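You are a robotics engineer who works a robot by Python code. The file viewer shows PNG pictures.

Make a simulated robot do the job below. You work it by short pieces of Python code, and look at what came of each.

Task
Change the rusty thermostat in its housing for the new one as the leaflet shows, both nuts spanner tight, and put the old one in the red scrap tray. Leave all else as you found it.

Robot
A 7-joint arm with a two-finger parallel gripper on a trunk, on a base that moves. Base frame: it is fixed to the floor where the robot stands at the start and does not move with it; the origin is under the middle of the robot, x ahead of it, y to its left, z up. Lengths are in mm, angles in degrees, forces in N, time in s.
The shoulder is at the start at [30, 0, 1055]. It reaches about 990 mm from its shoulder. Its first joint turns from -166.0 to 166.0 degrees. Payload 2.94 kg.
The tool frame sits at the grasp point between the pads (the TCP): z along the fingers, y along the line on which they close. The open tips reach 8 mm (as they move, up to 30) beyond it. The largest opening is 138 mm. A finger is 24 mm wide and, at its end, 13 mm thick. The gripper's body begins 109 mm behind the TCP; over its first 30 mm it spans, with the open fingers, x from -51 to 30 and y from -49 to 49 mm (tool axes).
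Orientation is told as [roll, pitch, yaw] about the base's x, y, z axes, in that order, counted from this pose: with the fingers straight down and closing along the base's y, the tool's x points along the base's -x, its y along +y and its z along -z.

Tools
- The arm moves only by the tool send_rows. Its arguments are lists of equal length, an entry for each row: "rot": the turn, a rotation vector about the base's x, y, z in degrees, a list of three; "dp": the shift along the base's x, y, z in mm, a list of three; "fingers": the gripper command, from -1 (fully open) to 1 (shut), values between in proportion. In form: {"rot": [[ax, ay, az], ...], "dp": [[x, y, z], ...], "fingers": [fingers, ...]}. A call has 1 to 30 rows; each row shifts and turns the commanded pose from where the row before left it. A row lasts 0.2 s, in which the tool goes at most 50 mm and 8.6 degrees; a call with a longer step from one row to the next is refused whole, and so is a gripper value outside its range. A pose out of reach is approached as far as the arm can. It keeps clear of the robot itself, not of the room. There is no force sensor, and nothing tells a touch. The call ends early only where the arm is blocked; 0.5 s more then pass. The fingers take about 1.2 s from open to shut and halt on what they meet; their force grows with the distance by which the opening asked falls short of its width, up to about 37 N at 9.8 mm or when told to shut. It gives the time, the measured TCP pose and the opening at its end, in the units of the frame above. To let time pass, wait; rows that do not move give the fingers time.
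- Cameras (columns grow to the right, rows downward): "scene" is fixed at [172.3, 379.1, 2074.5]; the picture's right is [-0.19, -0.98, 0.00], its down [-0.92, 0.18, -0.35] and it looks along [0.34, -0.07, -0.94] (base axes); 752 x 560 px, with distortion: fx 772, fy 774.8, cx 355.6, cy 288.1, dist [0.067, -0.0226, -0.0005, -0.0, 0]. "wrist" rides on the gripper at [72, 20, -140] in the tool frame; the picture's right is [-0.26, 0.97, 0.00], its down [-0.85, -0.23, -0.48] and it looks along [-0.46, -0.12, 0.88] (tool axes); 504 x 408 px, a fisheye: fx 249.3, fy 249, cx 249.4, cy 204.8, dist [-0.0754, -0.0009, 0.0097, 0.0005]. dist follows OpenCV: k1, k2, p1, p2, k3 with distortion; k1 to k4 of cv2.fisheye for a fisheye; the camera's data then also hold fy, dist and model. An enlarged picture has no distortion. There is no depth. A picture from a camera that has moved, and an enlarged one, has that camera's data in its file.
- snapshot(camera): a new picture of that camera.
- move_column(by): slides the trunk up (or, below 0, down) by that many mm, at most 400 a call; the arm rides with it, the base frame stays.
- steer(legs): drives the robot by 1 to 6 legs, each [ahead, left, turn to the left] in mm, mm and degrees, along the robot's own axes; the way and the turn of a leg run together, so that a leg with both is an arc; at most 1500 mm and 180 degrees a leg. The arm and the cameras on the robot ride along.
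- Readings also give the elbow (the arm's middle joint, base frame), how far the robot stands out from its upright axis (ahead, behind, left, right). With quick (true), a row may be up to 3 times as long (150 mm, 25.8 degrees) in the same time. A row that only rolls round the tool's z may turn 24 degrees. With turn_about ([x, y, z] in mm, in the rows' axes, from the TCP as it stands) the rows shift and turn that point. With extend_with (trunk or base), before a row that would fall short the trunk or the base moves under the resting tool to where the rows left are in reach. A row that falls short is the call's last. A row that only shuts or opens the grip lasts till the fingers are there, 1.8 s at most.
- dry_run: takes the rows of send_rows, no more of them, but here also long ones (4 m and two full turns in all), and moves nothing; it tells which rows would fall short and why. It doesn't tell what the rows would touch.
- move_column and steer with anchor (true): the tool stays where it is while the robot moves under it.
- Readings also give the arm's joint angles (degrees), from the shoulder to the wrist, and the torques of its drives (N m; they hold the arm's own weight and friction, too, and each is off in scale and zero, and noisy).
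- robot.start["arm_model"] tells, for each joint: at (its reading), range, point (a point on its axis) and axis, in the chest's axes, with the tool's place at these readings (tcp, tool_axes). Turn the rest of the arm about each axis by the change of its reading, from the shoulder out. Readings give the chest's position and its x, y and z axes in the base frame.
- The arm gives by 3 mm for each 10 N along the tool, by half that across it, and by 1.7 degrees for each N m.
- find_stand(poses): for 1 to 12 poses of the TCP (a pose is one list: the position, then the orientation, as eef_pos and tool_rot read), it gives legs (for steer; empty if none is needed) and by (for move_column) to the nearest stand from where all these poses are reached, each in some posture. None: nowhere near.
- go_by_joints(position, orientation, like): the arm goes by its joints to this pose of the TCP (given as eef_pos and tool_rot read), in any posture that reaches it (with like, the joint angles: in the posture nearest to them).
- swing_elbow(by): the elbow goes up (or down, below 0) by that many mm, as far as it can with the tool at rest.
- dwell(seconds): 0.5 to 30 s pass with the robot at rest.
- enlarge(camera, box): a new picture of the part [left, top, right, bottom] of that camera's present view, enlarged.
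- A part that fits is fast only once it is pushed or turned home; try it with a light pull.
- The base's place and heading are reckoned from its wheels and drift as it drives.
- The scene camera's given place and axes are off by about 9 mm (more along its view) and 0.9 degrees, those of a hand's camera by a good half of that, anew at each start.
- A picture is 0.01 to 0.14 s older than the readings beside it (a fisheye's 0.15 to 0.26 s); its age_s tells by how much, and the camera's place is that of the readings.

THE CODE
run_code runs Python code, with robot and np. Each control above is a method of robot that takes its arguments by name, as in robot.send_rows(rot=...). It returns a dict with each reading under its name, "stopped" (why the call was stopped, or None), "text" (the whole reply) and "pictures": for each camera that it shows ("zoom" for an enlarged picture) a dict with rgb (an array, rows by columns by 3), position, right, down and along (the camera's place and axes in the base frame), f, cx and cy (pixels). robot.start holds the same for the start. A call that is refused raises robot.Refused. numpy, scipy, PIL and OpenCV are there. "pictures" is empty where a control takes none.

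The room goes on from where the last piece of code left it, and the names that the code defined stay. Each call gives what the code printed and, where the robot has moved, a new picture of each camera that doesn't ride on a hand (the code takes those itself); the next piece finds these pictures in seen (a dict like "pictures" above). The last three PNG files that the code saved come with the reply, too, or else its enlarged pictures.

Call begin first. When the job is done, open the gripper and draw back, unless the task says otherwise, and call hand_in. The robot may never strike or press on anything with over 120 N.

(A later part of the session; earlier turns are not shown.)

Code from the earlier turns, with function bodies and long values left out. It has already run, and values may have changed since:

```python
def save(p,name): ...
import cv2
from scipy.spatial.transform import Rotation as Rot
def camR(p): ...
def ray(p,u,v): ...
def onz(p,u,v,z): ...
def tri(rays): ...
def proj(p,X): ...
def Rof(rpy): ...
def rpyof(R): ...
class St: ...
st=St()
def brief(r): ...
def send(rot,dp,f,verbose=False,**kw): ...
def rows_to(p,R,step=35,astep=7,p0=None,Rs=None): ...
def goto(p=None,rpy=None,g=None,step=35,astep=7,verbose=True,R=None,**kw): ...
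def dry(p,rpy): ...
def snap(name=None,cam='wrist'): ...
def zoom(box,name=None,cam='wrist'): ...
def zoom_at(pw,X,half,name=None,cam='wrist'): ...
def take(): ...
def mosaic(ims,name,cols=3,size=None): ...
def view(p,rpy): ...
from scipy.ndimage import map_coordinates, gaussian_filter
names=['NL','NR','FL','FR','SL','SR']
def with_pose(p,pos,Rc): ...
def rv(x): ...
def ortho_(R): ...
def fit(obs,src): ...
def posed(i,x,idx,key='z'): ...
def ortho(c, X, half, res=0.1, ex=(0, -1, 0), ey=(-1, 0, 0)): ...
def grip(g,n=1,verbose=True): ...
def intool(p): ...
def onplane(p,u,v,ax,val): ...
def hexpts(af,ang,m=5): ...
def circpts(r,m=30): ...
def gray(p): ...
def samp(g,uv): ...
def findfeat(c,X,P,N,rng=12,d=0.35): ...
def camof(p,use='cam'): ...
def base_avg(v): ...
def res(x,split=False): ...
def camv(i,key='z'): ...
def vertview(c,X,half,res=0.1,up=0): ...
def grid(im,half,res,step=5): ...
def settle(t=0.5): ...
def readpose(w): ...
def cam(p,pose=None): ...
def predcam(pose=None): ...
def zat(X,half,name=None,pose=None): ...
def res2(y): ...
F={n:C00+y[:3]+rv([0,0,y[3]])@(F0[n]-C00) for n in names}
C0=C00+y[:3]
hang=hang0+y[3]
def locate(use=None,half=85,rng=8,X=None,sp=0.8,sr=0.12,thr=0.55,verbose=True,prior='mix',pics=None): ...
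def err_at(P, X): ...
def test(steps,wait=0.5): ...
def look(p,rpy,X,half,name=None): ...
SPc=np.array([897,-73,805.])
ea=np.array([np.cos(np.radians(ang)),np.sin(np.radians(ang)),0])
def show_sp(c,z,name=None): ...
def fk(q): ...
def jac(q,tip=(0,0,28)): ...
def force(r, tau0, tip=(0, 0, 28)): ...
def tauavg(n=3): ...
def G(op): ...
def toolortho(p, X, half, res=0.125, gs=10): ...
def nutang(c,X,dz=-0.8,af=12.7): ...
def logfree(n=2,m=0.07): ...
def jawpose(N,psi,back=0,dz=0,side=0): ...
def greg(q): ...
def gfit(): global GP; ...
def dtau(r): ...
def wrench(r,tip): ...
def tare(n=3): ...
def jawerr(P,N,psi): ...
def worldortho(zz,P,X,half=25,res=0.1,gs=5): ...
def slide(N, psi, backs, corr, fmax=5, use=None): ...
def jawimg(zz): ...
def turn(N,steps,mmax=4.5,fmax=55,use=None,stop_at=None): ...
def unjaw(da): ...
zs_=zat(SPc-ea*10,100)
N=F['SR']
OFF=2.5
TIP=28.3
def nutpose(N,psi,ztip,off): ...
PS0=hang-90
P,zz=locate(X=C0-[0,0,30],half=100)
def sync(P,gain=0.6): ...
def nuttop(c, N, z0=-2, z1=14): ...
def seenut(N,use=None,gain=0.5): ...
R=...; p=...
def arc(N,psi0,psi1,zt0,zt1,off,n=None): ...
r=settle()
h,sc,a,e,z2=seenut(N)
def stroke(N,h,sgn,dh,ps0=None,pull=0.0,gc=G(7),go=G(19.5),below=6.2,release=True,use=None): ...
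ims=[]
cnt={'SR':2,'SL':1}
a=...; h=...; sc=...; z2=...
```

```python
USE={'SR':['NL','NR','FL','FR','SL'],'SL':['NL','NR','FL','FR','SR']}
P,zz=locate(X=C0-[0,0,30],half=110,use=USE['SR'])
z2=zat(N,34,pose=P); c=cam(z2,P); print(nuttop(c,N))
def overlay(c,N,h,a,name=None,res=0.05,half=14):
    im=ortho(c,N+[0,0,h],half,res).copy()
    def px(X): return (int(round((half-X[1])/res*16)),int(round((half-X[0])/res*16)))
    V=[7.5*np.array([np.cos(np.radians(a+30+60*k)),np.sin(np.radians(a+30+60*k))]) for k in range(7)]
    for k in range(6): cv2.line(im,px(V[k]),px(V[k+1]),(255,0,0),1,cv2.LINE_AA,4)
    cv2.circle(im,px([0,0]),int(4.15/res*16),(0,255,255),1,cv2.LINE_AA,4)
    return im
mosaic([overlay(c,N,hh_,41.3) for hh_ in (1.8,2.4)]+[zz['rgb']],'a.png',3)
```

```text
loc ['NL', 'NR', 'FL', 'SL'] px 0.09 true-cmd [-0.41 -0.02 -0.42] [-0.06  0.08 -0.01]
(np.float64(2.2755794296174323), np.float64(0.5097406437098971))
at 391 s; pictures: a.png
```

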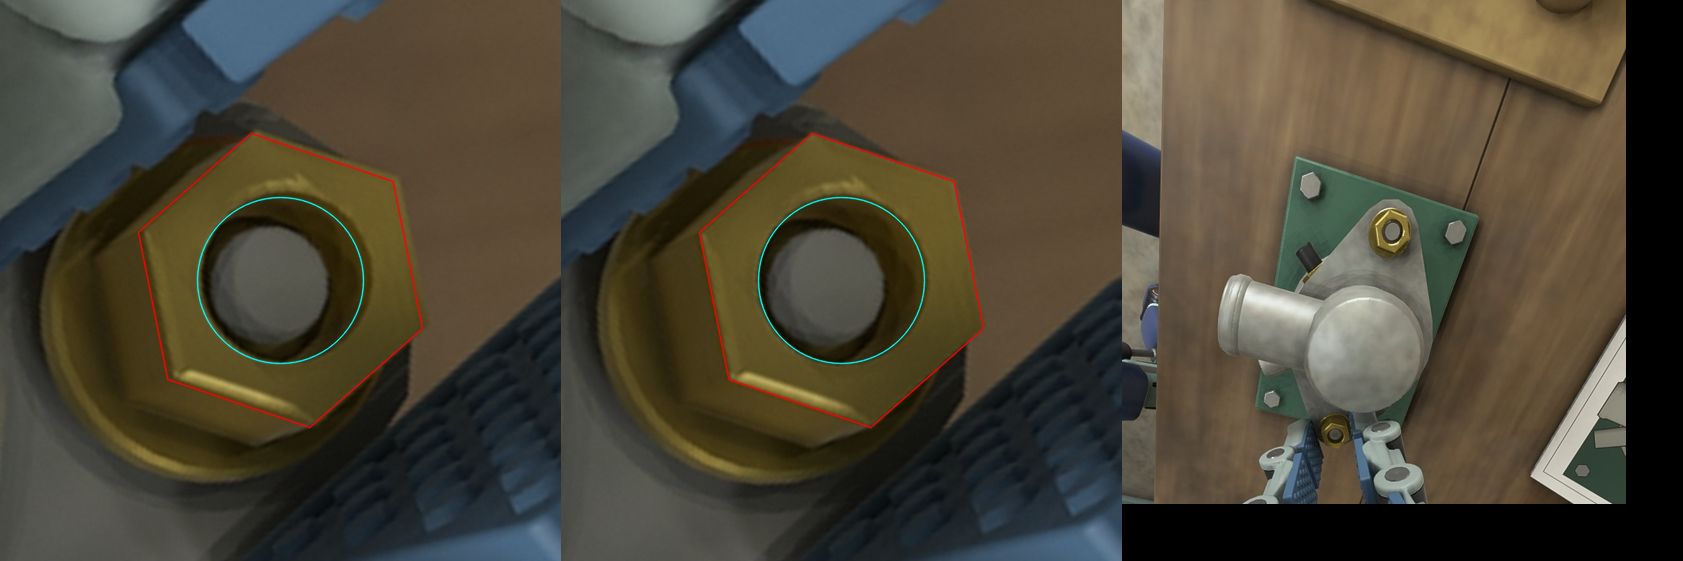

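```python
def nuttop(c,N,a=41.3,z0=-2,z1=16):
    im=np.asarray(c['rgb'],float); yel=gaussian_filter((im[...,0]-im[...,2])/(im.sum(2)+30),0.7); lum=gaussian_filter(im[...,:2].mean(2),0.7)
    Ph,Nh=hexpts(13.0,a,7); d=N-c['position']; d[2]=0; d/=np.linalg.norm(d); far=Nh@d>0.2
    Pp,Nn=circpts(4.15,48); Z=np.arange(z0,z1,0.05); sc=[]
    for z in Z:
        Q=N+[0,0,z]+Ph[far]; s1=np.tanh((samp(yel,proj(c,Q-0.25*Nh[far]))-samp(yel,proj(c,Q+0.25*Nh[far])))/0.1).mean()
        Q=N+[0,0,z]+Pp; o=samp(lum,proj(c,Q+0.25*Nn)); i=samp(lum,proj(c,Q-0.25*Nn)); s2=np.tanh(4*(o-i)/(o+i+5)).mean()
        sc.append((s1+s2)/2)
    sc=np.array(sc); wv=np.clip(sc-(sc.max()-0.04),0,None); wv[np.abs(Z-Z[sc.argmax()])>1]=0
    return (Z*wv).sum()/wv.sum(),sc.max()
print(nuttop(c,N))
def seenut(N,use=None,gain=0.5,a=41.3):
    P,zz=locate(X=C0-[0,0,30],half=110,verbose=False,use=use)
    e=P[1].T@(N-P[0])
    z2=zat(N+[0,0,3],36,pose=P); c=cam(z2,P); h,sc=nuttop(c,N,a); a=nutang(c,N,dz=h)
    if gain: sync(P,gain)
    st.P=P
    return h,sc,a,e,z2
PITCH=1.25/6
def unscrew(key,n,ps0):
    N=F[key]; ims=[]
    for k in range(n):
        h=-0.5+PITCH*cnt[key]
        hh,sc,a,wv,o1,z2=stroke(N,h,+1,PITCH,ps0=ps0,pull=1.2,release=False,use=USE[key]); cnt[key]+=1; h+=PITCH
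        ims.append(z2['rgb'])
        if o1>14.2 or o1<12: print('odd grip'); break
        if wv[2]<2.0 or hh>h+0.7:
            goto(st.p+[0,0,1.6],verbose=False); r=settle(); wv=wrench(r,[OFF,0,TIP]); hh,sc,a,e,z2=seenut(N,use=USE[key],gain=0)
            print('    pull: model %.2f seen %.2f'%(h,hh),wv[:3]); 
            if hh>h+1.0: print('FREE?'); ims.append(z2['rgb']); mosaic(ims[-3:],'a.png',3); return True
        if abs(hh-h)>1.0: print('height off',h,hh); break
        grip(G(19.5),2,False); settle(); seenut(N,use=USE[key],gain=0.3)
    mosaic(ims[-3:],'a.png',3); return False
free=unscrew('SR',14,PS0); print(cnt)
```

```text
(np.float64(2.515848127589548), np.float64(0.6659424561895011))
h 2.79 (sc 0.74) ang 42.3 nut in tool [ 2.36  0.1  24.56] open 13.3 13.3 F [-0.1  -2.99  6.7 ] Mz 0.01
h 3.00 (sc 0.71) ang 40.7 nut in tool [ 2.05  0.22 24.36] open 13.1 13.1 F [ 2.65 -1.36  4.16] Mz 0.03
h 3.38 (sc 0.71) ang 42.4 nut in tool [ 2.35  0.08 25.35] open 13.4 13.4 F [-0.27  0.58  3.63] Mz -0.01
h 3.56 (sc 0.73) ang 42.9 nut in tool [ 2.58  0.1  25.39] open 13.3 13.3 F [0.28 3.21 5.87] Mz 0.01
h 3.63 (sc 0.68) ang 42.5 nut in tool [ 3.62 -0.02 25.62] open 13.2 13.2 F [-0.63 -0.76  6.73] Mz -0.05
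h 4.02 (sc 0.69) ang 39.6 nut in tool [ 1.67  0.08 26.27] open 13.2 13.2 F [-0.08 -0.66  6.61] Mz -0.04
h 4.26 (sc 0.71) ang 43.5 nut in tool [ 2.5   0.13 26.48] open 13.3 13.3 F [ 2.08 -0.64  6.73] Mz -0.04
h 4.21 (sc 0.69) ang 42.7 nut in tool [ 2.26  0.06 27.1 ] open 13.2 13.2 F [ 2.29 -1.22  3.  ] Mz 0.04
h 4.39 (sc 0.69) ang 41.4 nut in tool [ 2.51  0.15 26.26] open 13.1 13.1 F [-0.82 -0.24  9.55] Mz 0.00
h 4.38 (sc 0.68) ang 38.8 nut in tool [ 2.76  0.06 27.73] open 13.0 13.0 F [0.07 0.03 6.3 ] Mz -0.01
h 6.28 (sc 0.63) ang 42.6 nut in tool [ 2.44  0.37 28.58] open 12.9 12.9 F [-0.68 -0.28  0.38] Mz -0.01
    pull: model 4.71 seen 8.40 [ 0.47  0.15 -0.18]
FREE?
{'SR': 25, 'SL': 1}
at 464 s; pictures: scene, a.png
```

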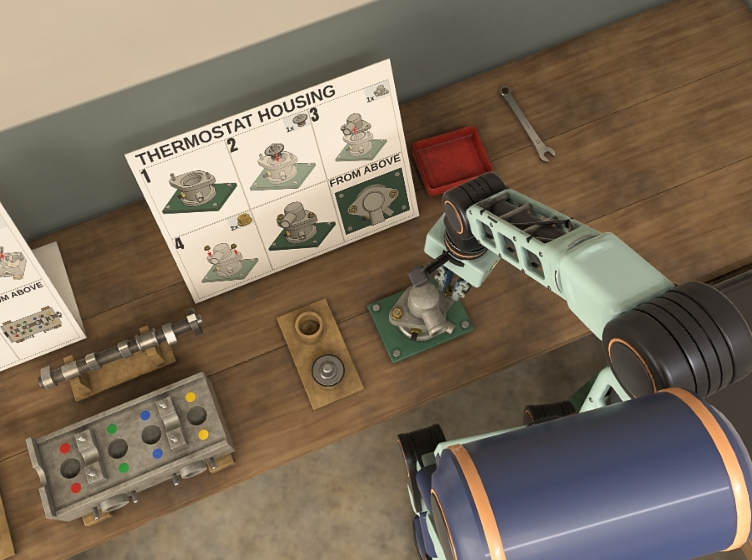

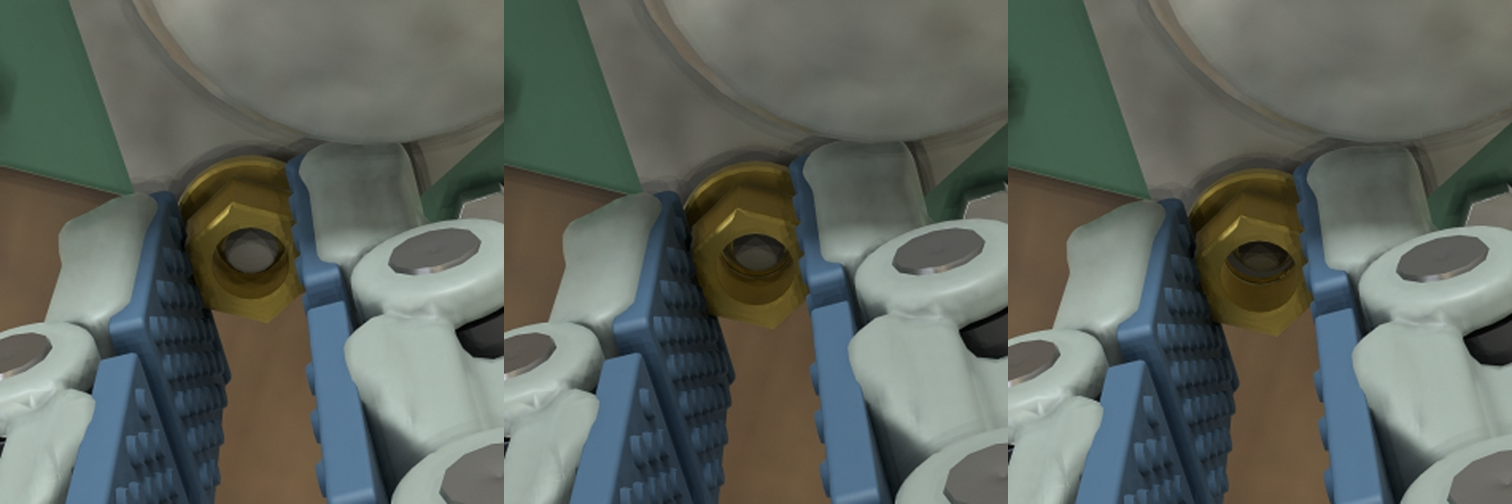

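```python
def lower_until(tip,fz=-1.5,n=12,step=1.0,fmax=6):
    for k in range(n):
        goto(st.p-[0,0,step],verbose=False); r=settle(); wv=wrench(r,tip); print('  z cmd %.1f read %.1f'%(st.p[2],r['eef_pos'][2]),wv[:3])
        if wv[2]<fz or np.linalg.norm(wv[:3])>fmax: return True
    return False
goto(st.p+[0,0,6],step=2,verbose=False); r=settle(); print(wrench(r,[OFF,0,TIP]),r['opening'])
goto(st.p+[0,0,50],step=12,verbose=False); settle()
zn=zat(st.p+st.R@[0,0,25],36); zst=zat(F['SR'],30)
spot={'SR':np.array([575,45,801.]),'SL':np.array([590,-10,801.])}
def putnut(key,psi=-78):
    X=spot[key]
    p,R=nutpose(X,psi,st.p[2]-TIP,OFF); goto(p,R=R,verbose=False)
    p,R=nutpose(X,psi,801+4.4+20,OFF); goto(p,R=R,step=25,verbose=False)
    p,R=nutpose(X,psi,801+4.4+4,OFF); goto(p,R=R,step=6,verbose=False); tare()
    ok=lower_until([OFF,0,32],n=8)
    print(ok,st.last['eef_pos'])
    return ok
ok=putnut('SR')
z3=zat(st.p+st.R@[0,0,25],36)
mosaic([zn['rgb'],zst['rgb'],z3['rgb']],'a.png',3)
```

```text
[ 0.03  0.19  0.04 -0.02  0.03  0.02] 12.9
  z cmd 836.7 read 837.1 [-0.44 -0.32  0.41]
  z cmd 835.7 read 836.1 [-0.2 -0.2  0.2]
  z cmd 834.7 read 835.8 [-0.49 -0.19  0.12]
  z cmd 833.7 read 832.9 [ 0.01 -0.21 -0.2 ]
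  z cmd 832.7 read 833.1 [ 0.09 -0.14 -0.15]
  z cmd 831.7 read 833.2 [-0.17 -0.04 -0.63]
  z cmd 830.7 read 832.3 [-0.08 -1.16 -3.26]
True [574.4, 41.5, 832.3]
at 480 s; pictures: scene, a.png
```

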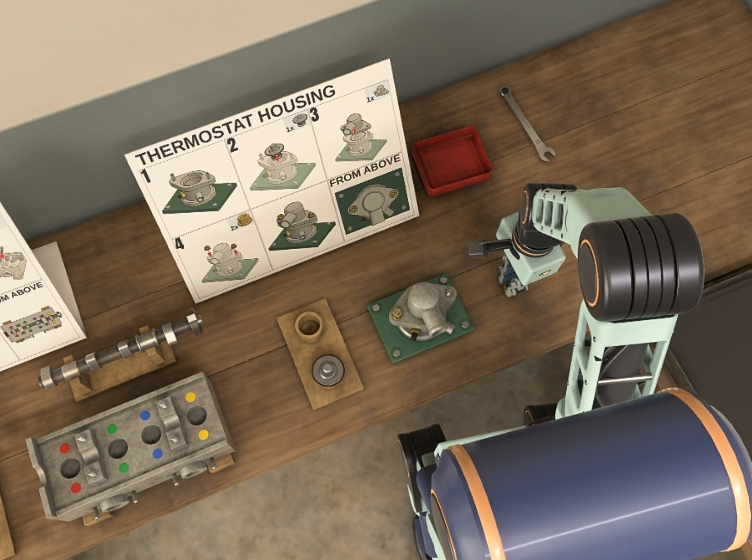

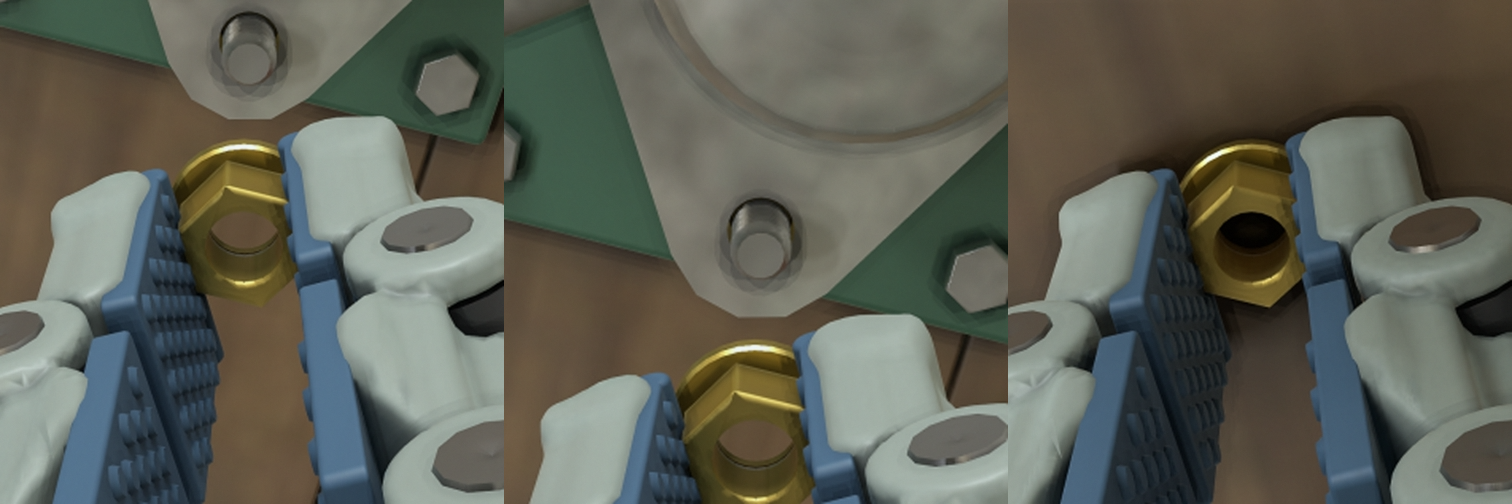

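```python
goto(st.p+[0,0,1],verbose=False)
grip(G(22),2); goto(st.p+[0,0,25],step=8,verbose=False); settle(); z3=zat(spot['SR']+[0,0,5],36)
goto(st.p+[0,0,130],verbose=False)
PS1=hang+90; N=F['SL']
p,R=nutpose(N,0,N[2]+70,OFF); goto(p,R=R,verbose=False)
grip(G(19.5),2)
p,R=nutpose(N,PS1-30,N[2]+45,OFF); goto(p,R=R,verbose=False); logfree(1,0)
p,R=nutpose(N,PS1-30,N[2]+5,OFF); goto(p,R=R,step=10); tare()
h,sc,a,e,z2=seenut(N,use=USE['SL'],gain=0.8,a=38); print(h,sc,a,e); ims=[z3['rgb'],z2['rgb']]
for zt in (0,-3,-6.3):
    p,R=nutpose(N,PS1-30,N[2]+zt,OFF); goto(p,R=R,step=3,verbose=False); r=settle(); print(zt,wrench(r,[0,0,TIP]))
h,sc,a,e,z2=seenut(N,use=USE['SL'],a=38); print(h,sc,a,e); ims.append(z2['rgb'])
mosaic(ims,'b.png',3)
```

```text
g 0.6811594202898551 open 21.6 t 481.4
g 0.7173913043478262 open 19.3 t 488.4
t 495.6 pos [539.8, 250.8, 922.9] rot [0.1, 0.3, 71.7] open 19.3 stopped None
   q [-138.9, -18.7, -98.4, 129.3, -24.2, 50.7, -15.3] tau [0.47, 5.82, 3.07, -6.26, 0.08, -0.06, 0.04]
0.2971456138591501 0.8267874629032614 38.18755294835033 [ 1.23  1.29 33.67]
0 [ 0.05  0.09 -0.42 -0.01  0.04  0.01]
-3 [-0.13 -0.11  0.15  0.06 -0.02  0.  ]
-6.3 [ 0.17  0.12  0.   -0.01  0.05  0.01]
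-0.27427554161027484 0.7890023148987992 37.986866586381076 [ 2.29 -1.23 23.27]
at 501 s; pictures: scene, b.png
```

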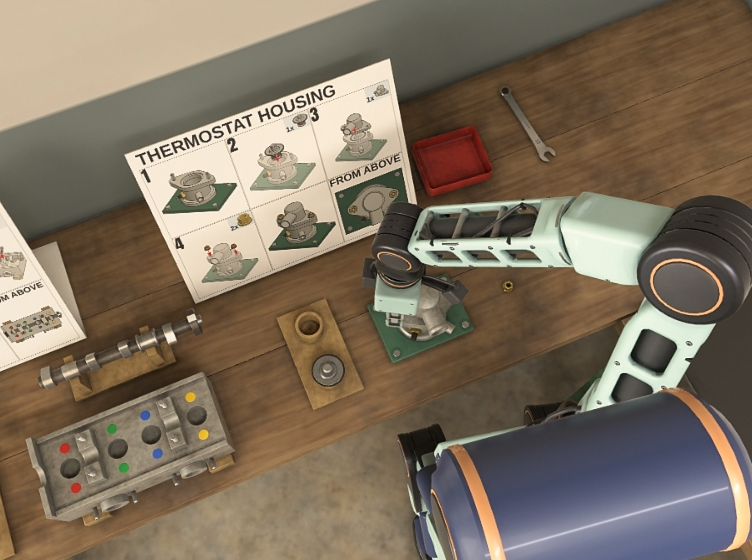

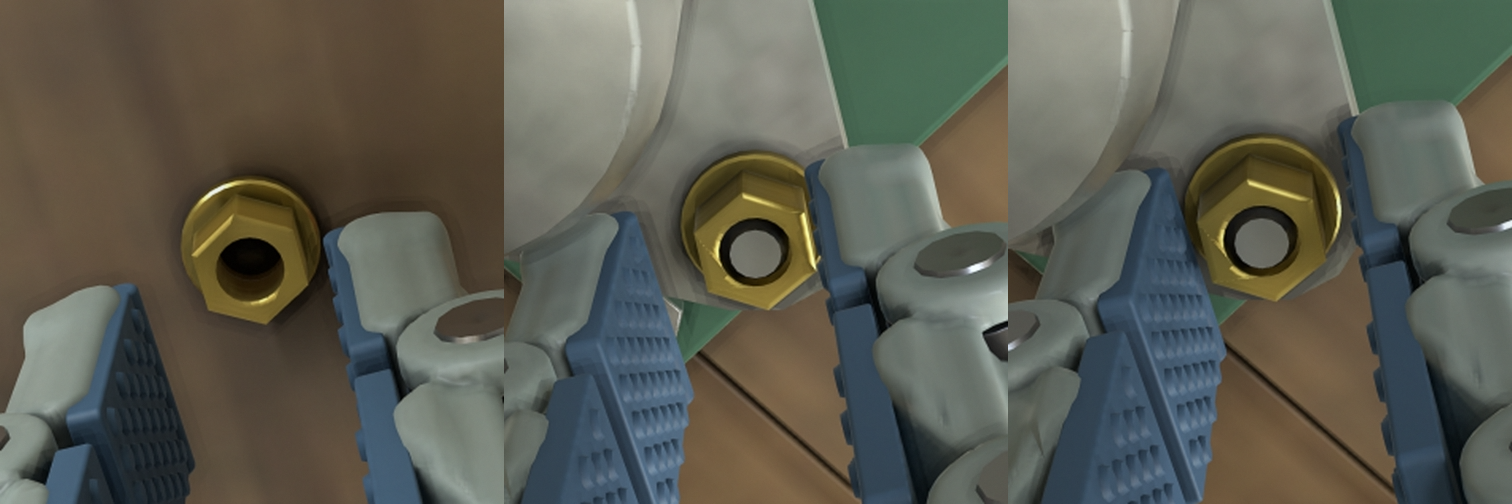

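```python
goto(st.p+[0,0,20],step=6,verbose=False); goto([540,230,1060],verbose=False); logfree(1,0)
def repost(like):
    r=robot.go_by_joints(position=[float(a) for a in st.p],orientation=[float(a) for a in rpyof(st.R)],like=like); st.last=r; brief(r); print(r['elbow'])
    settle(); zz=zat(C0,60); rp=readpose(zz); print('read-cmd',rp[0]-st.p); st.p,st.R=rp
repost([-30,-5,0,120,0,65,-42])
p,R=nutpose(N,PS1-30,N[2]+45,OFF); goto(p,R=R,verbose=True); settle(); P,zz=locate(X=C0-[0,0,30],half=100); sync(P,0.8)
```

```text
Traceback (most recent call last):
  File "code54", line 6, in <module>
    repost([-30,-5,0,120,0,65,-42])
    ~~~~~~^^^^^^^^^^^^^^^^^^^^^^^^^
  File "code54", line 4, in repost
    r=robot.go_by_joints(position=[float(a) for a in st.p],orientation=[float(a) for a in rpyof(st.R)],like=like); st.last=r; brief(r); print(r['elbow'])
Refused: it found no way there; nothing moved
at 503 s; pictures: scene
```

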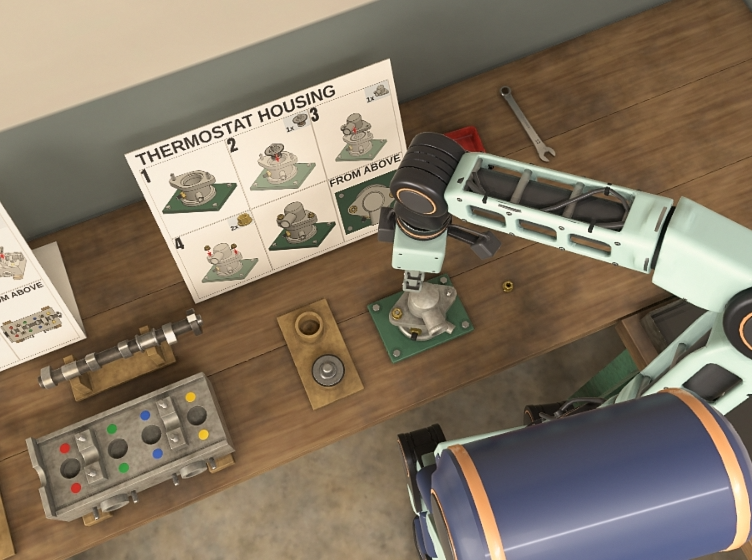

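```python
brief(st.last); print(st.last['elbow'])
r=robot.swing_elbow(by=100); st.last=r; brief(r); print(r['elbow'])
```

```text
t 503.5 pos [539.4, 232.6, 1061.7] rot [0.0, 0.1, 71.8] open 19.3 stopped None
   q [-107.4, -22.6, -61.9, 116.9, -20.6, 75.2, -18.5] tau [-0.16, 1.78, 3.18, -7.89, 0.11, 0.07, 0.03]
[321.7, -37.7, 1390.5]
t 504.5 pos [539.3, 232.6, 1061.6] rot [0.0, 0.1, 71.8] open 19.3 stopped None
   q [-91.5, -14.7, -52.9, 116.9, -12.3, 72.5, -28.0] tau [-0.52, -1.96, 1.93, -8.19, 0.01, 0.09, 0.08]
[286.6, -1.5, 1409.3]
at 504 s; pictures: scene
```

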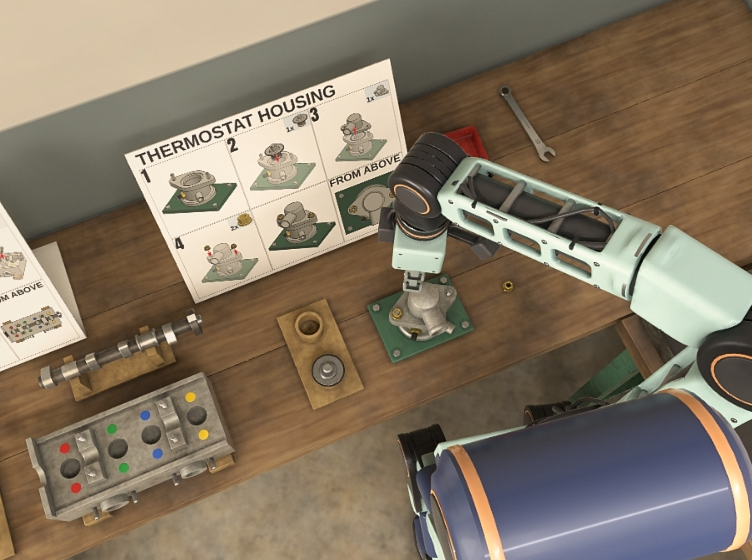

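```python
r=robot.swing_elbow(by=100); st.last=r; brief(r); print(r['elbow']); logfree(1,0)
p,R=nutpose(N,PS1-30,N[2]+45,OFF); goto(p,R=R,verbose=True); logfree(1,0); P,zz=locate(X=C0-[0,0,30],half=100); sync(P,0.8)
p,R=nutpose(N,PS1-30,N[2]+5,OFF); goto(p,R=R,step=10); logfree(1,0); gfit(); tare()
h,sc,a,e,z2=seenut(N,use=names,gain=0.6,a=38); print(h,sc,a,e)
for zt in (0,-3,-6.3):
    p,R=nutpose(N,PS1-30,N[2]+zt,OFF); goto(p,R=R,step=3,verbose=False); r=settle(); print(zt,wrench(r,[0,0,TIP]))
h,sc,a,e,z2=seenut(N,use=names,a=38); print(h,sc,a,e)
free=unscrew('SL',10,PS1); print(cnt); brief(st.last)
```

```text
t 505.4 pos [539.4, 232.5, 1061.6] rot [0.0, 0.1, 71.7] open 19.3 stopped None
   q [-74.0, -10.6, -39.3, 116.9, -7.1, 71.5, -33.9] tau [-0.43, -4.4, 1.04, -8.43, 0.1, 0.12, 0.01]
[265.8, 24.7, 1413.9]
t 508.2 pos [540.9, 252.4, 961.7] rot [0.1, 0.2, 71.6] open 19.3 stopped None
   q [-127.4, -13.9, -87.8, 125.8, -16.9, 56.1, -21.9] tau [-0.1, 2.65, 2.38, -7.03, 0.01, -0.03, 0.05]
loc ['NL', 'NR', 'FR', 'SL'] px 0.12 true-cmd [1.89 0.21 0.3 ] [-0.01 -0.03  0.  ]
t 510.0 pos [537.3, 252.0, 923.8] rot [0.0, 0.0, 71.8] open 19.3 stopped None
   q [-139.2, -16.4, -99.3, 129.6, -21.4, 49.7, -17.7] tau [0.38, 5.49, 2.76, -6.36, 0.18, -0.03, -0.04]
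rms [0.15 0.24 0.1  0.16 0.03 0.03 0.03] scale [-0.   -0.02 -0.02  0.03  0.01 -0.01  0.  ] off [-0.04 -0.43  0.14  0.2   0.1  -0.    0.02]
0.07193189498675576 0.8103593734771481 37.93183213596853 [ 1.73 -1.39 34.4 ]
0 [-0.18 -0.3   1.    0.1  -0.06  0.01]
-3 [-0.03 -0.15  0.24  0.07  0.01  0.03]
-6.3 [ 0.31 -0.23  0.62  0.05  0.06 -0.  ]
0.02891494451806425 0.8278994633970786 38.12713655340924 [ 1.86 -0.43 22.17]
h 0.28 (sc 0.84) ang 42.3 nut in tool [ 2.59 -0.02 21.35] open 13.3 13.3 F [-2.72  0.11  3.15] Mz 0.06
h 0.20 (sc 0.81) ang 41.1 nut in tool [ 3.28  0.   22.48] open 13.4 13.4 F [ 3.07 -1.24  2.67] Mz -0.01
h 0.36 (sc 0.81) ang 41.1 nut in tool [ 3.31 -0.03 23.18] open 13.1 13.1 F [1.91 0.32 6.83] Mz 0.04
h 1.09 (sc 0.80) ang 41.0 nut in tool [ 2.7   0.06 23.03] open 13.0 13.0 F [0.97 0.42 3.26] Mz -0.02
h 1.08 (sc 0.79) ang 41.8 nut in tool [ 3.22  0.1  23.79] open 13.1 13.1 F [ 3.12 -1.86  4.07] Mz 0.07
h 1.52 (sc 0.77) ang 40.3 nut in tool [ 3.2   0.13 23.03] open 13.4 13.4 F [ 1.14 -0.63  7.16] Mz 0.04
h 1.39 (sc 0.78) ang 40.8 nut in tool [ 3.03  0.07 23.14] open 13.3 13.3 F [ 2.76 -1.88  5.99] Mz -0.01
h 1.61 (sc 0.75) ang 42.0 nut in tool [ 2.42  0.04 24.68] open 13.5 13.5 F [0.65 0.72 6.33] Mz -0.06
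h 1.77 (sc 0.68) ang 40.8 nut in tool [ 1.66  0.17 24.5 ] open 13.1 13.1 F [-2.94  1.27  2.25] Mz 0.00
h 1.79 (sc 0.69) ang 39.9 nut in tool [ 2.5  -0.09 25.63] open 13.2 13.2 F [-2.58  1.03  3.29] Mz -0.03
{'SR': 25, 'SL': 11}
t 582.4 pos [537.7, 252.0, 915.7] rot [-0.3, -0.1, 131.6] open 19.6 stopped None
   q [-137.0, -32.5, -89.9, 130.7, -40.2, 56.3, -59.1] tau [0.01, 7.04, 4.62, -5.89, 0.07, 0.02, 0.03]
at 582 s; pictures: scene, a.png
```

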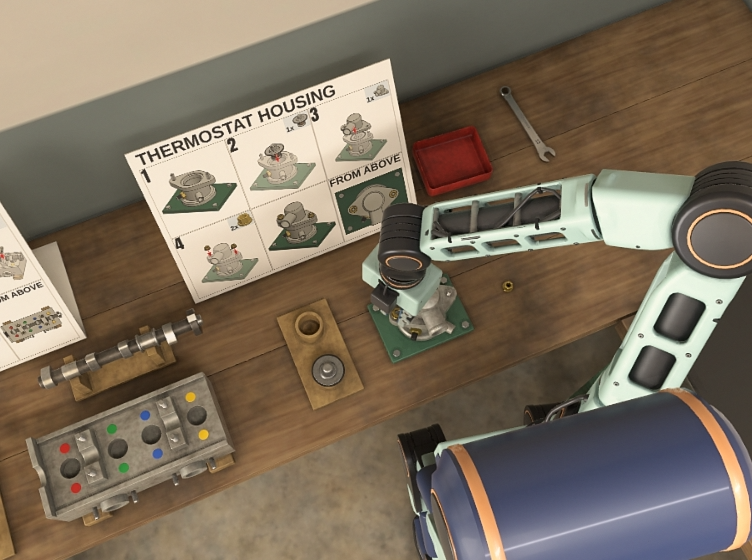

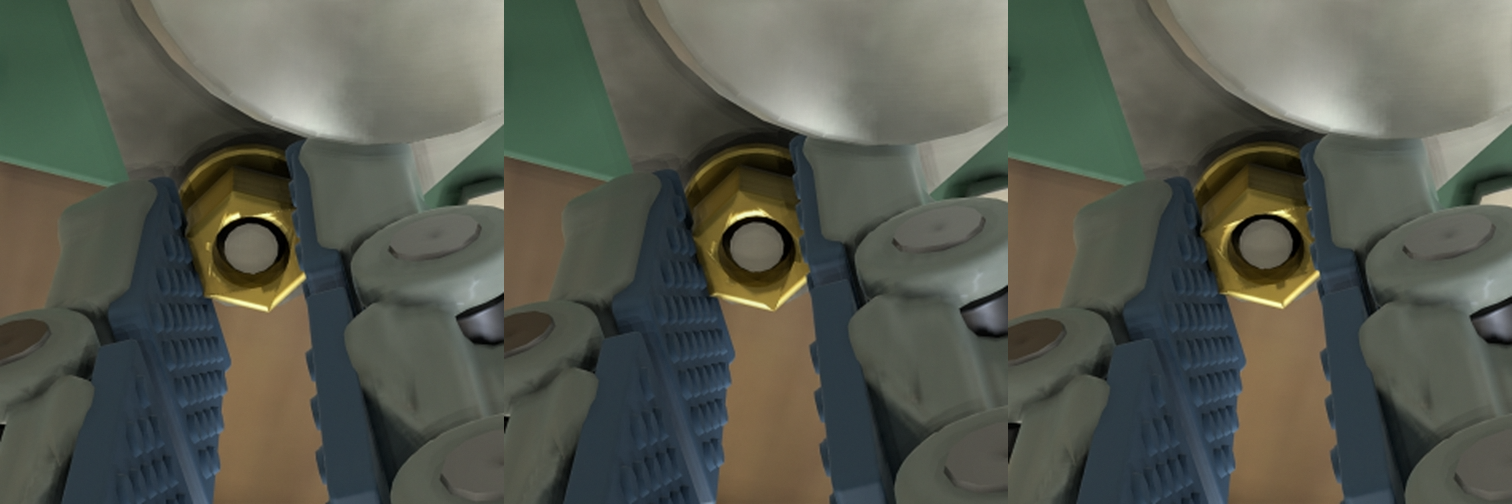

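```python
free=unscrew('SL',17,PS1); print(cnt,free); brief(st.last)
```

```text
h 0.87 (sc 0.69) ang 43.3 nut in tool [ 1.63  0.14 24.55] open 13.2 13.2 F [-3.11  0.63  3.05] Mz 0.03
height off 2.0000000000000004 0.8745568660212067
{'SR': 25, 'SL': 12} False
t 587.9 pos [537.8, 251.4, 912.6] rot [0.0, 0.2, 131.9] open 13.2 stopped None
   q [-137.6, -31.8, -90.7, 130.7, -39.8, 56.0, -59.7] tau [-0.88, 6.73, 5.49, -5.32, 0.91, 0.15, 0.0]
at 588 s; pictures: scene, a.png
```

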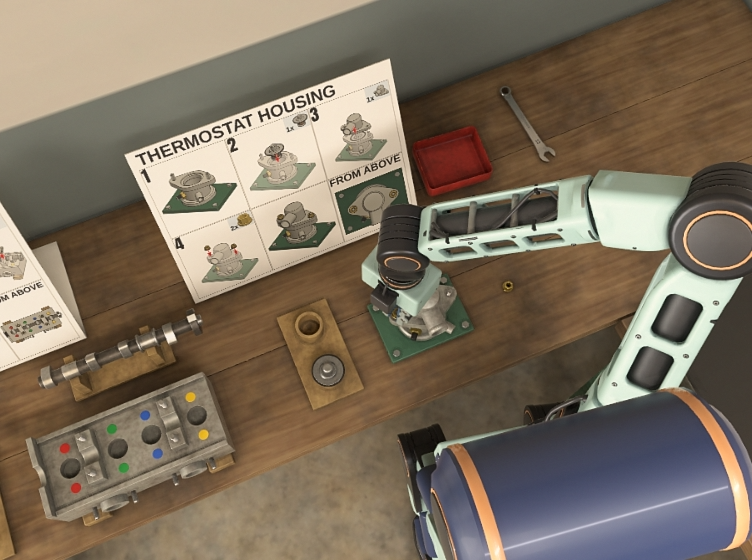

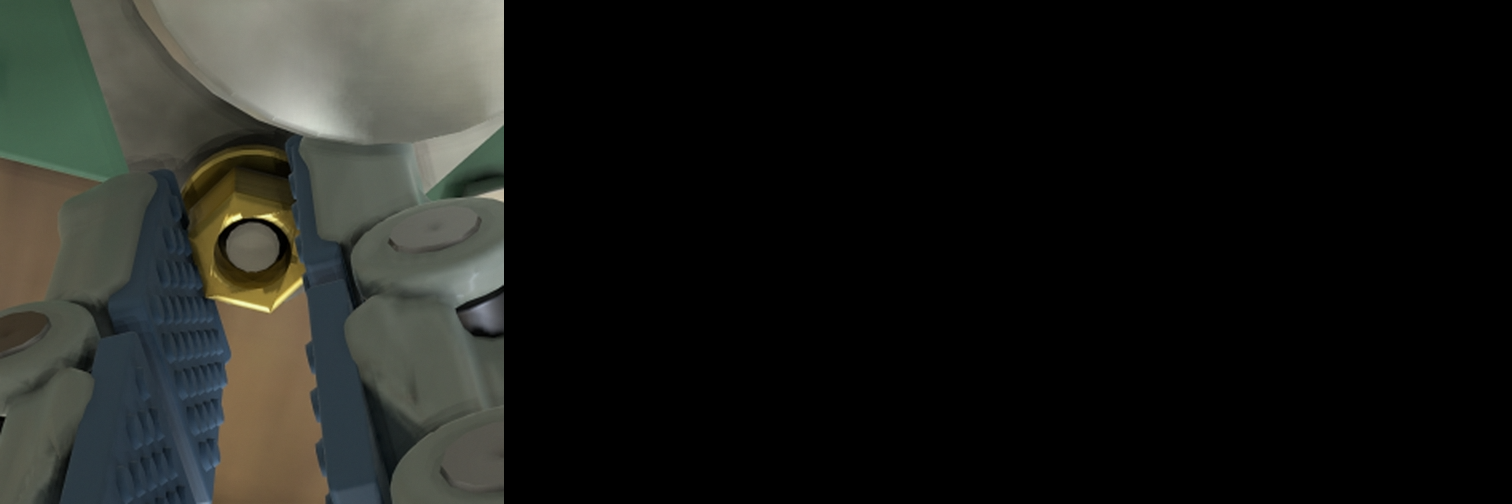

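```python
grip(G(19.5),2,False); settle()
h,sc,a,e,z2=seenut(N,use=USE['SL'],gain=0.3); print(h,sc,a,e); c=cam(z2,st.P)
mosaic([overlay(c,N,hh_,a) for hh_ in (0.9,2.0)],'a.png',2)
```

```text
2.459221332168452 0.594161549818628 41.97239679911232 [ 2.83 -0.77 25.33]
at 589 s; pictures: scene, a.png
```

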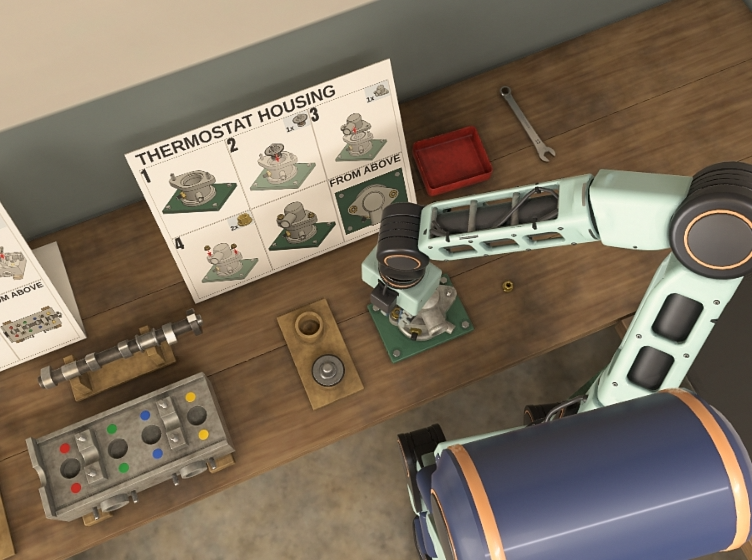

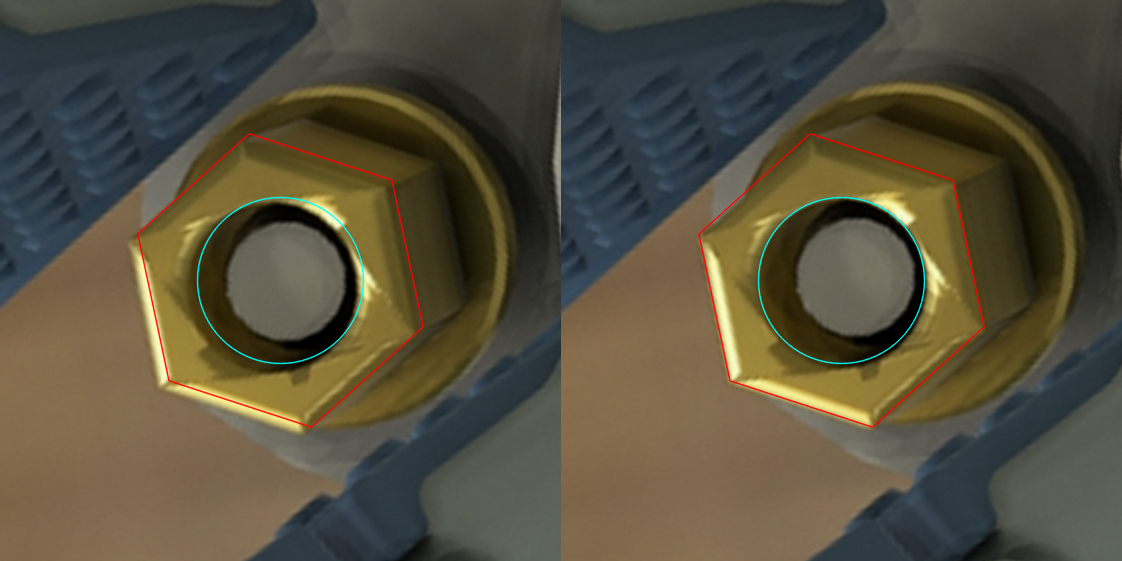

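```python
def nuttop(c,N,a=41.3,z0=-2,z1=16):
    im=np.asarray(c['rgb'],float); yel=gaussian_filter(np.clip((2*im[...,1]-im[...,0]-im[...,2])/(im.sum(2)+20),-0.02,0.12),0.7); lum=gaussian_filter(im[...,:2].mean(2),0.7)
    Ph,Nh=hexpts(13.0,a,7); d=N-c['position']; d[2]=0; d/=np.linalg.norm(d); far=Nh@d>0.2
    Pp,Nn=circpts(4.15,48); Z=np.arange(z0,z1,0.05); sc=[]
    for z in Z:
        Q=N+[0,0,z]+Ph[far]; s1=np.tanh((samp(yel,proj(c,Q-0.25*Nh[far]))-samp(yel,proj(c,Q+0.25*Nh[far])))/0.07).mean()
        Q=N+[0,0,z]+Pp; o=samp(lum,proj(c,Q+0.25*Nn)); i=samp(lum,proj(c,Q-0.25*Nn)); s2=np.tanh(4*(o-i)/(o+i+5)).mean()
        sc.append((s1+s2)/2)
    sc=np.array(sc); wv=np.clip(sc-(sc.max()-0.04),0,None); wv[np.abs(Z-Z[sc.argmax()])>1]=0
    return (Z*wv).sum()/wv.sum(),sc.max()
print(nuttop(c,N))
free=unscrew('SL',16,PS1); print(cnt,free); brief(st.last)
```

```text
(np.float64(2.2800677154592095), np.float64(0.7858755568459281))
h 2.35 (sc 0.81) ang 40.5 nut in tool [ 2.44  0.14 25.56] open 13.4 13.4 F [ 0.28 -0.1   2.8 ] Mz -0.07
h 2.64 (sc 0.78) ang 42.3 nut in tool [ 2.19 -0.01 25.65] open 13.3 13.3 F [0.72 0.17 6.28] Mz -0.03
h 2.74 (sc 0.65) ang 42.6 nut in tool [ 2.65  0.48 26.04] open 13.3 13.3 F [-2.84 -2.22  3.93] Mz 0.00
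h 2.83 (sc 0.77) ang 40.3 nut in tool [ 2.54  0.04 25.87] open 13.1 13.1 F [1.15 0.45 3.33] Mz -0.08
h 3.16 (sc 0.74) ang 42.9 nut in tool [ 2.63 -0.04 25.7 ] open 13.2 13.2 F [1.6  2.68 6.14] Mz 0.01
h 3.53 (sc 0.74) ang 43.3 nut in tool [ 1.85  0.33 26.33] open 12.9 12.9 F [-2.58  0.52  5.46] Mz -0.02
h 3.58 (sc 0.76) ang 40.7 nut in tool [ 2.69 -0.05 26.39] open 13.1 13.1 F [1.69 1.84 6.39] Mz 0.02
h 3.90 (sc 0.73) ang 42.3 nut in tool [ 2.49 -0.05 27.07] open 13.1 13.1 F [-3.04 -0.17  2.88] Mz -0.01
h 4.25 (sc 0.78) ang 43.9 nut in tool [ 2.02  0.05 26.25] open 13.2 13.2 F [-3.53  0.46  5.75] Mz -0.04
h 4.47 (sc 0.79) ang 40.5 nut in tool [ 2.07  0.21 26.78] open 12.9 12.9 F [-2.25  0.92  6.08] Mz 0.00
h 4.36 (sc 0.79) ang 40.8 nut in tool [ 2.38  0.19 27.15] open 13.1 13.1 F [ 0.96 -0.93  2.68] Mz -0.08
h 4.47 (sc 0.78) ang 40.4 nut in tool [ 1.57  0.07 27.47] open 13.5 13.5 F [-3.02  0.49  2.92] Mz 0.01
h 6.47 (sc 0.61) ang 42.9 nut in tool [ 1.85 -0.13 28.89] open 13.3 13.3 F [-2.42  0.51  0.38] Mz 0.01
    pull: model 4.71 seen 8.61 [-2.47  0.3   1.15]
FREE?
{'SR': 25, 'SL': 25} True
t 676.6 pos [536.7, 250.6, 919.6] rot [-0.1, -0.1, 131.8] open 13.3 stopped None
   q [-136.5, -32.1, -89.2, 130.3, -39.3, 57.1, -60.2] tau [-0.58, 6.64, 5.06, -5.16, 0.75, 0.16, 0.06]
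at 677 s; pictures: scene, a.png
```

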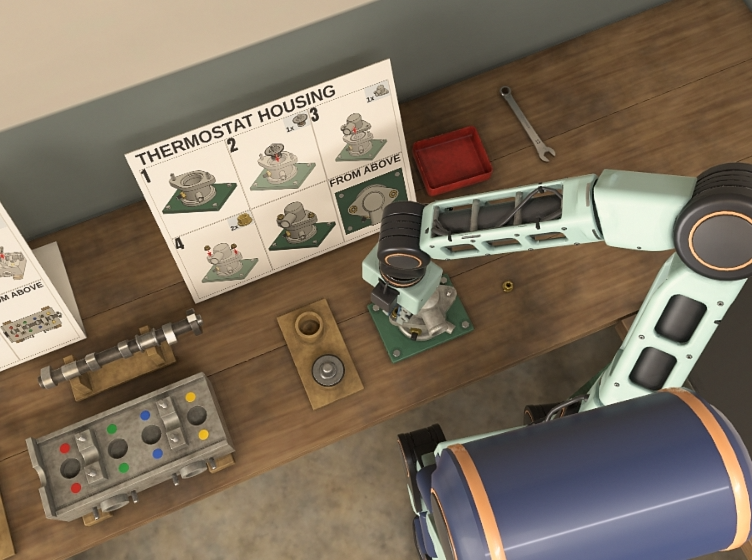

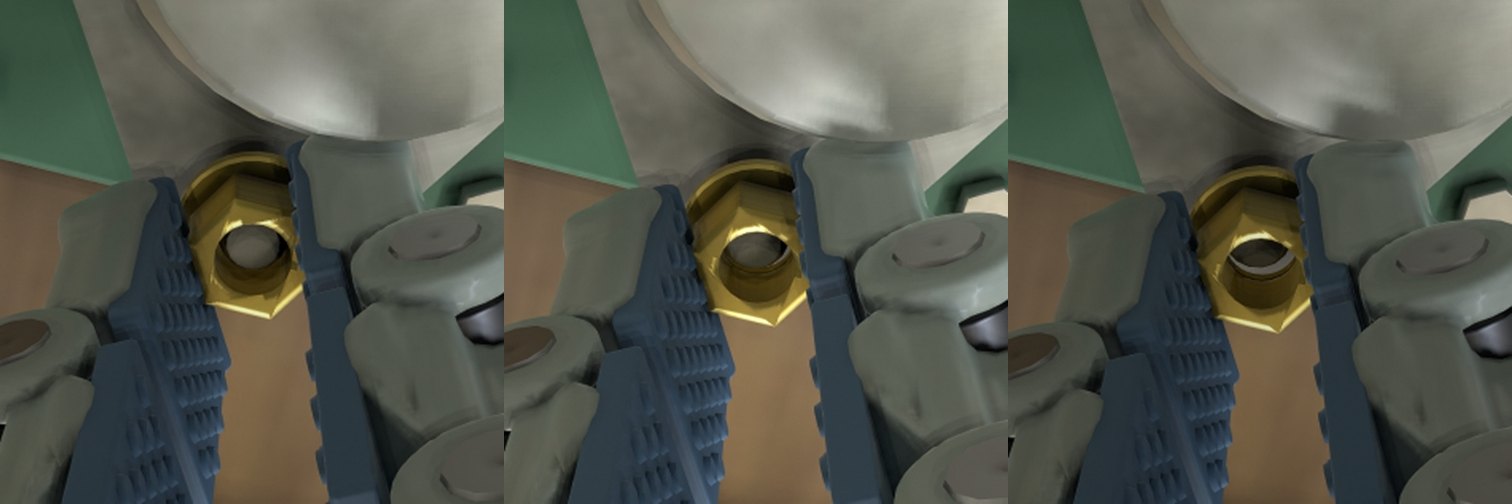

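```python
goto(st.p+[0,0,6],step=2,verbose=False); r=settle(); print(wrench(r,[OFF,0,TIP]),r['opening'])
goto(st.p+[0,0,75],step=12,verbose=False)
goto([580,170,1000],[0,0,30],verbose=False); goto([600,60,990],[0,0,-78]); logfree(1,0)
ok=putnut('SL')
z3=zat(st.p+st.R@[0,0,25],36)
if ok:
    goto(st.p+[0,0,1],verbose=False)
    grip(G(22),2); goto(st.p+[0,0,25],step=8,verbose=False); settle(); z4=zat(spot['SL']+[0,0,5],36)
    goto(st.p+[0,0,130],verbose=True)
    mosaic([z3['rgb'],z4['rgb']],'a.png',2)
```

```text
[ 0.25 -0.2  -0.11  0.09  0.04 -0.01] 13.3
t 686.9 pos [601.0, 60.4, 990.8] rot [0.0, 0.1, -78.1] open 13.3 stopped None
   q [-65.4, -3.0, -66.0, 122.4, -3.0, 58.9, 79.4] tau [0.02, -2.55, 0.66, -7.89, 0.03, -0.05, 0.04]
  z cmd 836.7 read 839.4 [ 0.1   0.13 -0.31]
  z cmd 835.7 read 836.2 [ 0.41 -0.06 -0.68]
  z cmd 834.7 read 834.6 [0.04 0.16 0.18]
  z cmd 833.7 read 833.7 [-0.26  0.09  0.14]
  z cmd 832.7 read 832.3 [ 0.02  0.16 -1.17]
  z cmd 831.7 read 832.3 [ 0.05 -0.07 -3.38]
True [589.7, -12.9, 832.3]
g 0.6811594202898551 open 21.6 t 699.5
t 702.5 pos [592.2, -12.5, 987.0] rot [0.1, 0.0, -77.9] open 21.6 stopped None
   q [-61.2, -2.8, -74.0, 122.4, -3.1, 58.3, 67.2] tau [0.2, -1.42, 0.46, -7.8, 0.07, 0.09, 0.02]
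at 702 s; pictures: scene, a.png
```

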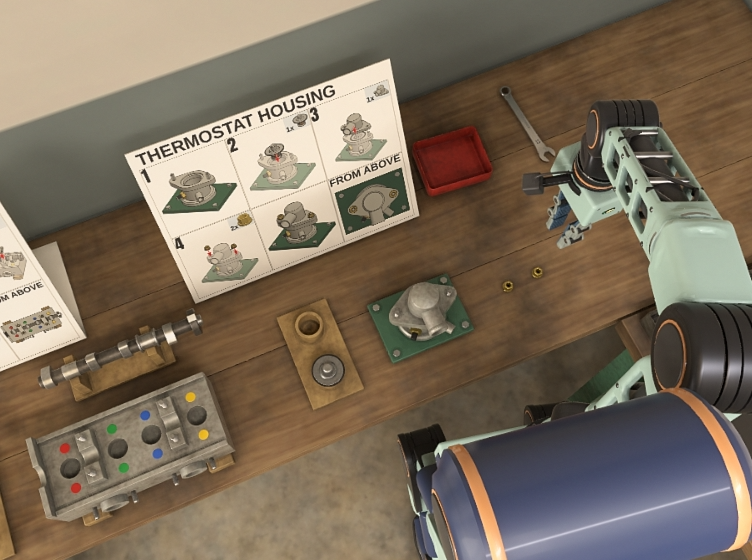

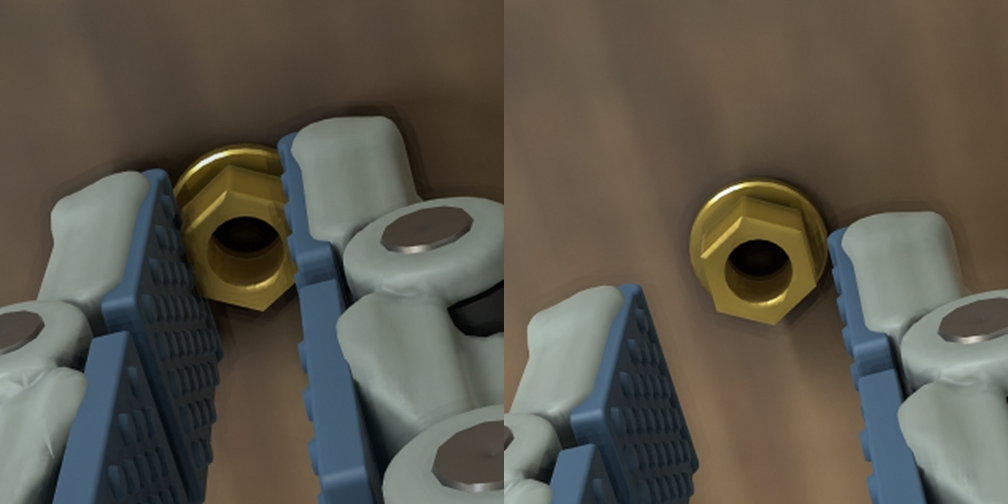

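```python
grip(G(66),2)
goto([580,150,1000],[0,0,-20],verbose=False)
goto([C0[0],C0[1],975],[0,0,hang]); logfree(1,0)
P,zz=locate(X=C0-[0,0,30],half=100); sync(P,0.8)
goto([C0[0],C0[1],940],[0,0,hang],step=12,verbose=False); settle(); P,zz=locate(X=C0-[0,0,30],half=100); sync(P,0.6); tare()
for zt in (930,924,921):
    goto([C0[0],C0[1],zt],[0,0,hang],step=4,verbose=False); r=settle(); print(zt,wrench(r,[0,0,20]))
P,zc0=locate(X=C0-[0,0,30],half=110); print(P[1].T@(C0-P[0]))
grip(G(52),2); grip(1,2); r=settle(); print(wrench(r,[0,0,20]))
Pc,zc1=locate(X=C0-[0,0,30],half=110); print(Pc[1].T@(C0-Pc[0]),rpyof(Pc[1]))
for d in (1.5,2,3,5,6):
    goto(st.p+[0,0,d],step=2,verbose=False); r=settle(); wv=wrench(r,[0,0,20]); print(d,r['eef_pos'],wv,r['opening'])
    if np.linalg.norm(wv[:3])>12: break
zc2=zat(st.p+st.R@[0,0,40],110)
mosaic([zc0['rgb'],zc1['rgb'],zc2['rgb']],'a.png',3)
```

```text
g 0.04347826086956519 open 65.9 t 703.4
t 707.2 pos [546.4, 202.3, 974.9] rot [-0.2, 0.0, 11.7] open 65.9 stopped None
   q [-88.2, -8.1, -59.9, 128.0, -8.7, 56.4, 22.1] tau [0.35, -2.62, 1.09, -7.22, 0.12, 0.05, 0.05]
loc ['NL', 'NR'] px 0.1 true-cmd [-1.16 -2.35  0.29] [-0.11 -0.04 -0.11]
loc ['NL', 'NR'] px 0.09 true-cmd [ 0.5   1.26 -0.51] [-0.01 -0.08 -0.14]
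STOPPED: stopped in row 3: the arm was blocked (arm near the robot's body); the commanded pose is now the measured one
930 [ 0.15  0.16  0.11 -0.04  0.04 -0.01]
STOPPED: stopped in row 2: the arm was blocked (arm near the robot's body); the commanded pose is now the measured one
924 [-0.02  0.15  0.43 -0.04  0.01  0.01]
STOPPED: stopped in row 1: the arm was blocked (arm near the robot's body); the commanded pose is now the measured one
921 [ 0.12  0.01  0.31 -0.03  0.05 -0.01]
loc ['NL', 'NR'] px 0.05 true-cmd [ 0.45  0.11 -0.24] [ 0.04 -0.03 -0.01]
[ 0.93 -1.25 46.47]
g 0.24637681159420288 open 51.4 t 718.2
g 1 open 50.6 t 719.2
[-0.41  0.79 -0.62  0.35 -0.07  0.01]
loc ['NL', 'NR'] px 0.06 true-cmd [ 0.52 -0.35 -0.18] [ 0.01 -0.03 -0.  ]
[ 0.91 -0.77 46.53] [-0.2  -0.13 11.6 ]
1.5 [548.8, 205.7, 936.3] [ 0.95  2.94  1.81 -0.08  0.19 -0.08] 50.6
2 [548.2, 206.7, 937.9] [-1.83  1.71  1.98  0.02 -0.12 -0.07] 50.6
3 [548.7, 205.7, 942.4] [-0.85  2.14  1.6   0.05 -0.15 -0.  ] 50.6
5 [548.7, 205.7, 946.8] [ 0.17  2.85  1.54 -0.02  0.03 -0.06] 50.6
6 [548.4, 205.4, 952.1] [-0.08  0.83  2.23 -0.02 -0.08 -0.01] 50.6
at 726 s; pictures: scene, a.png
```

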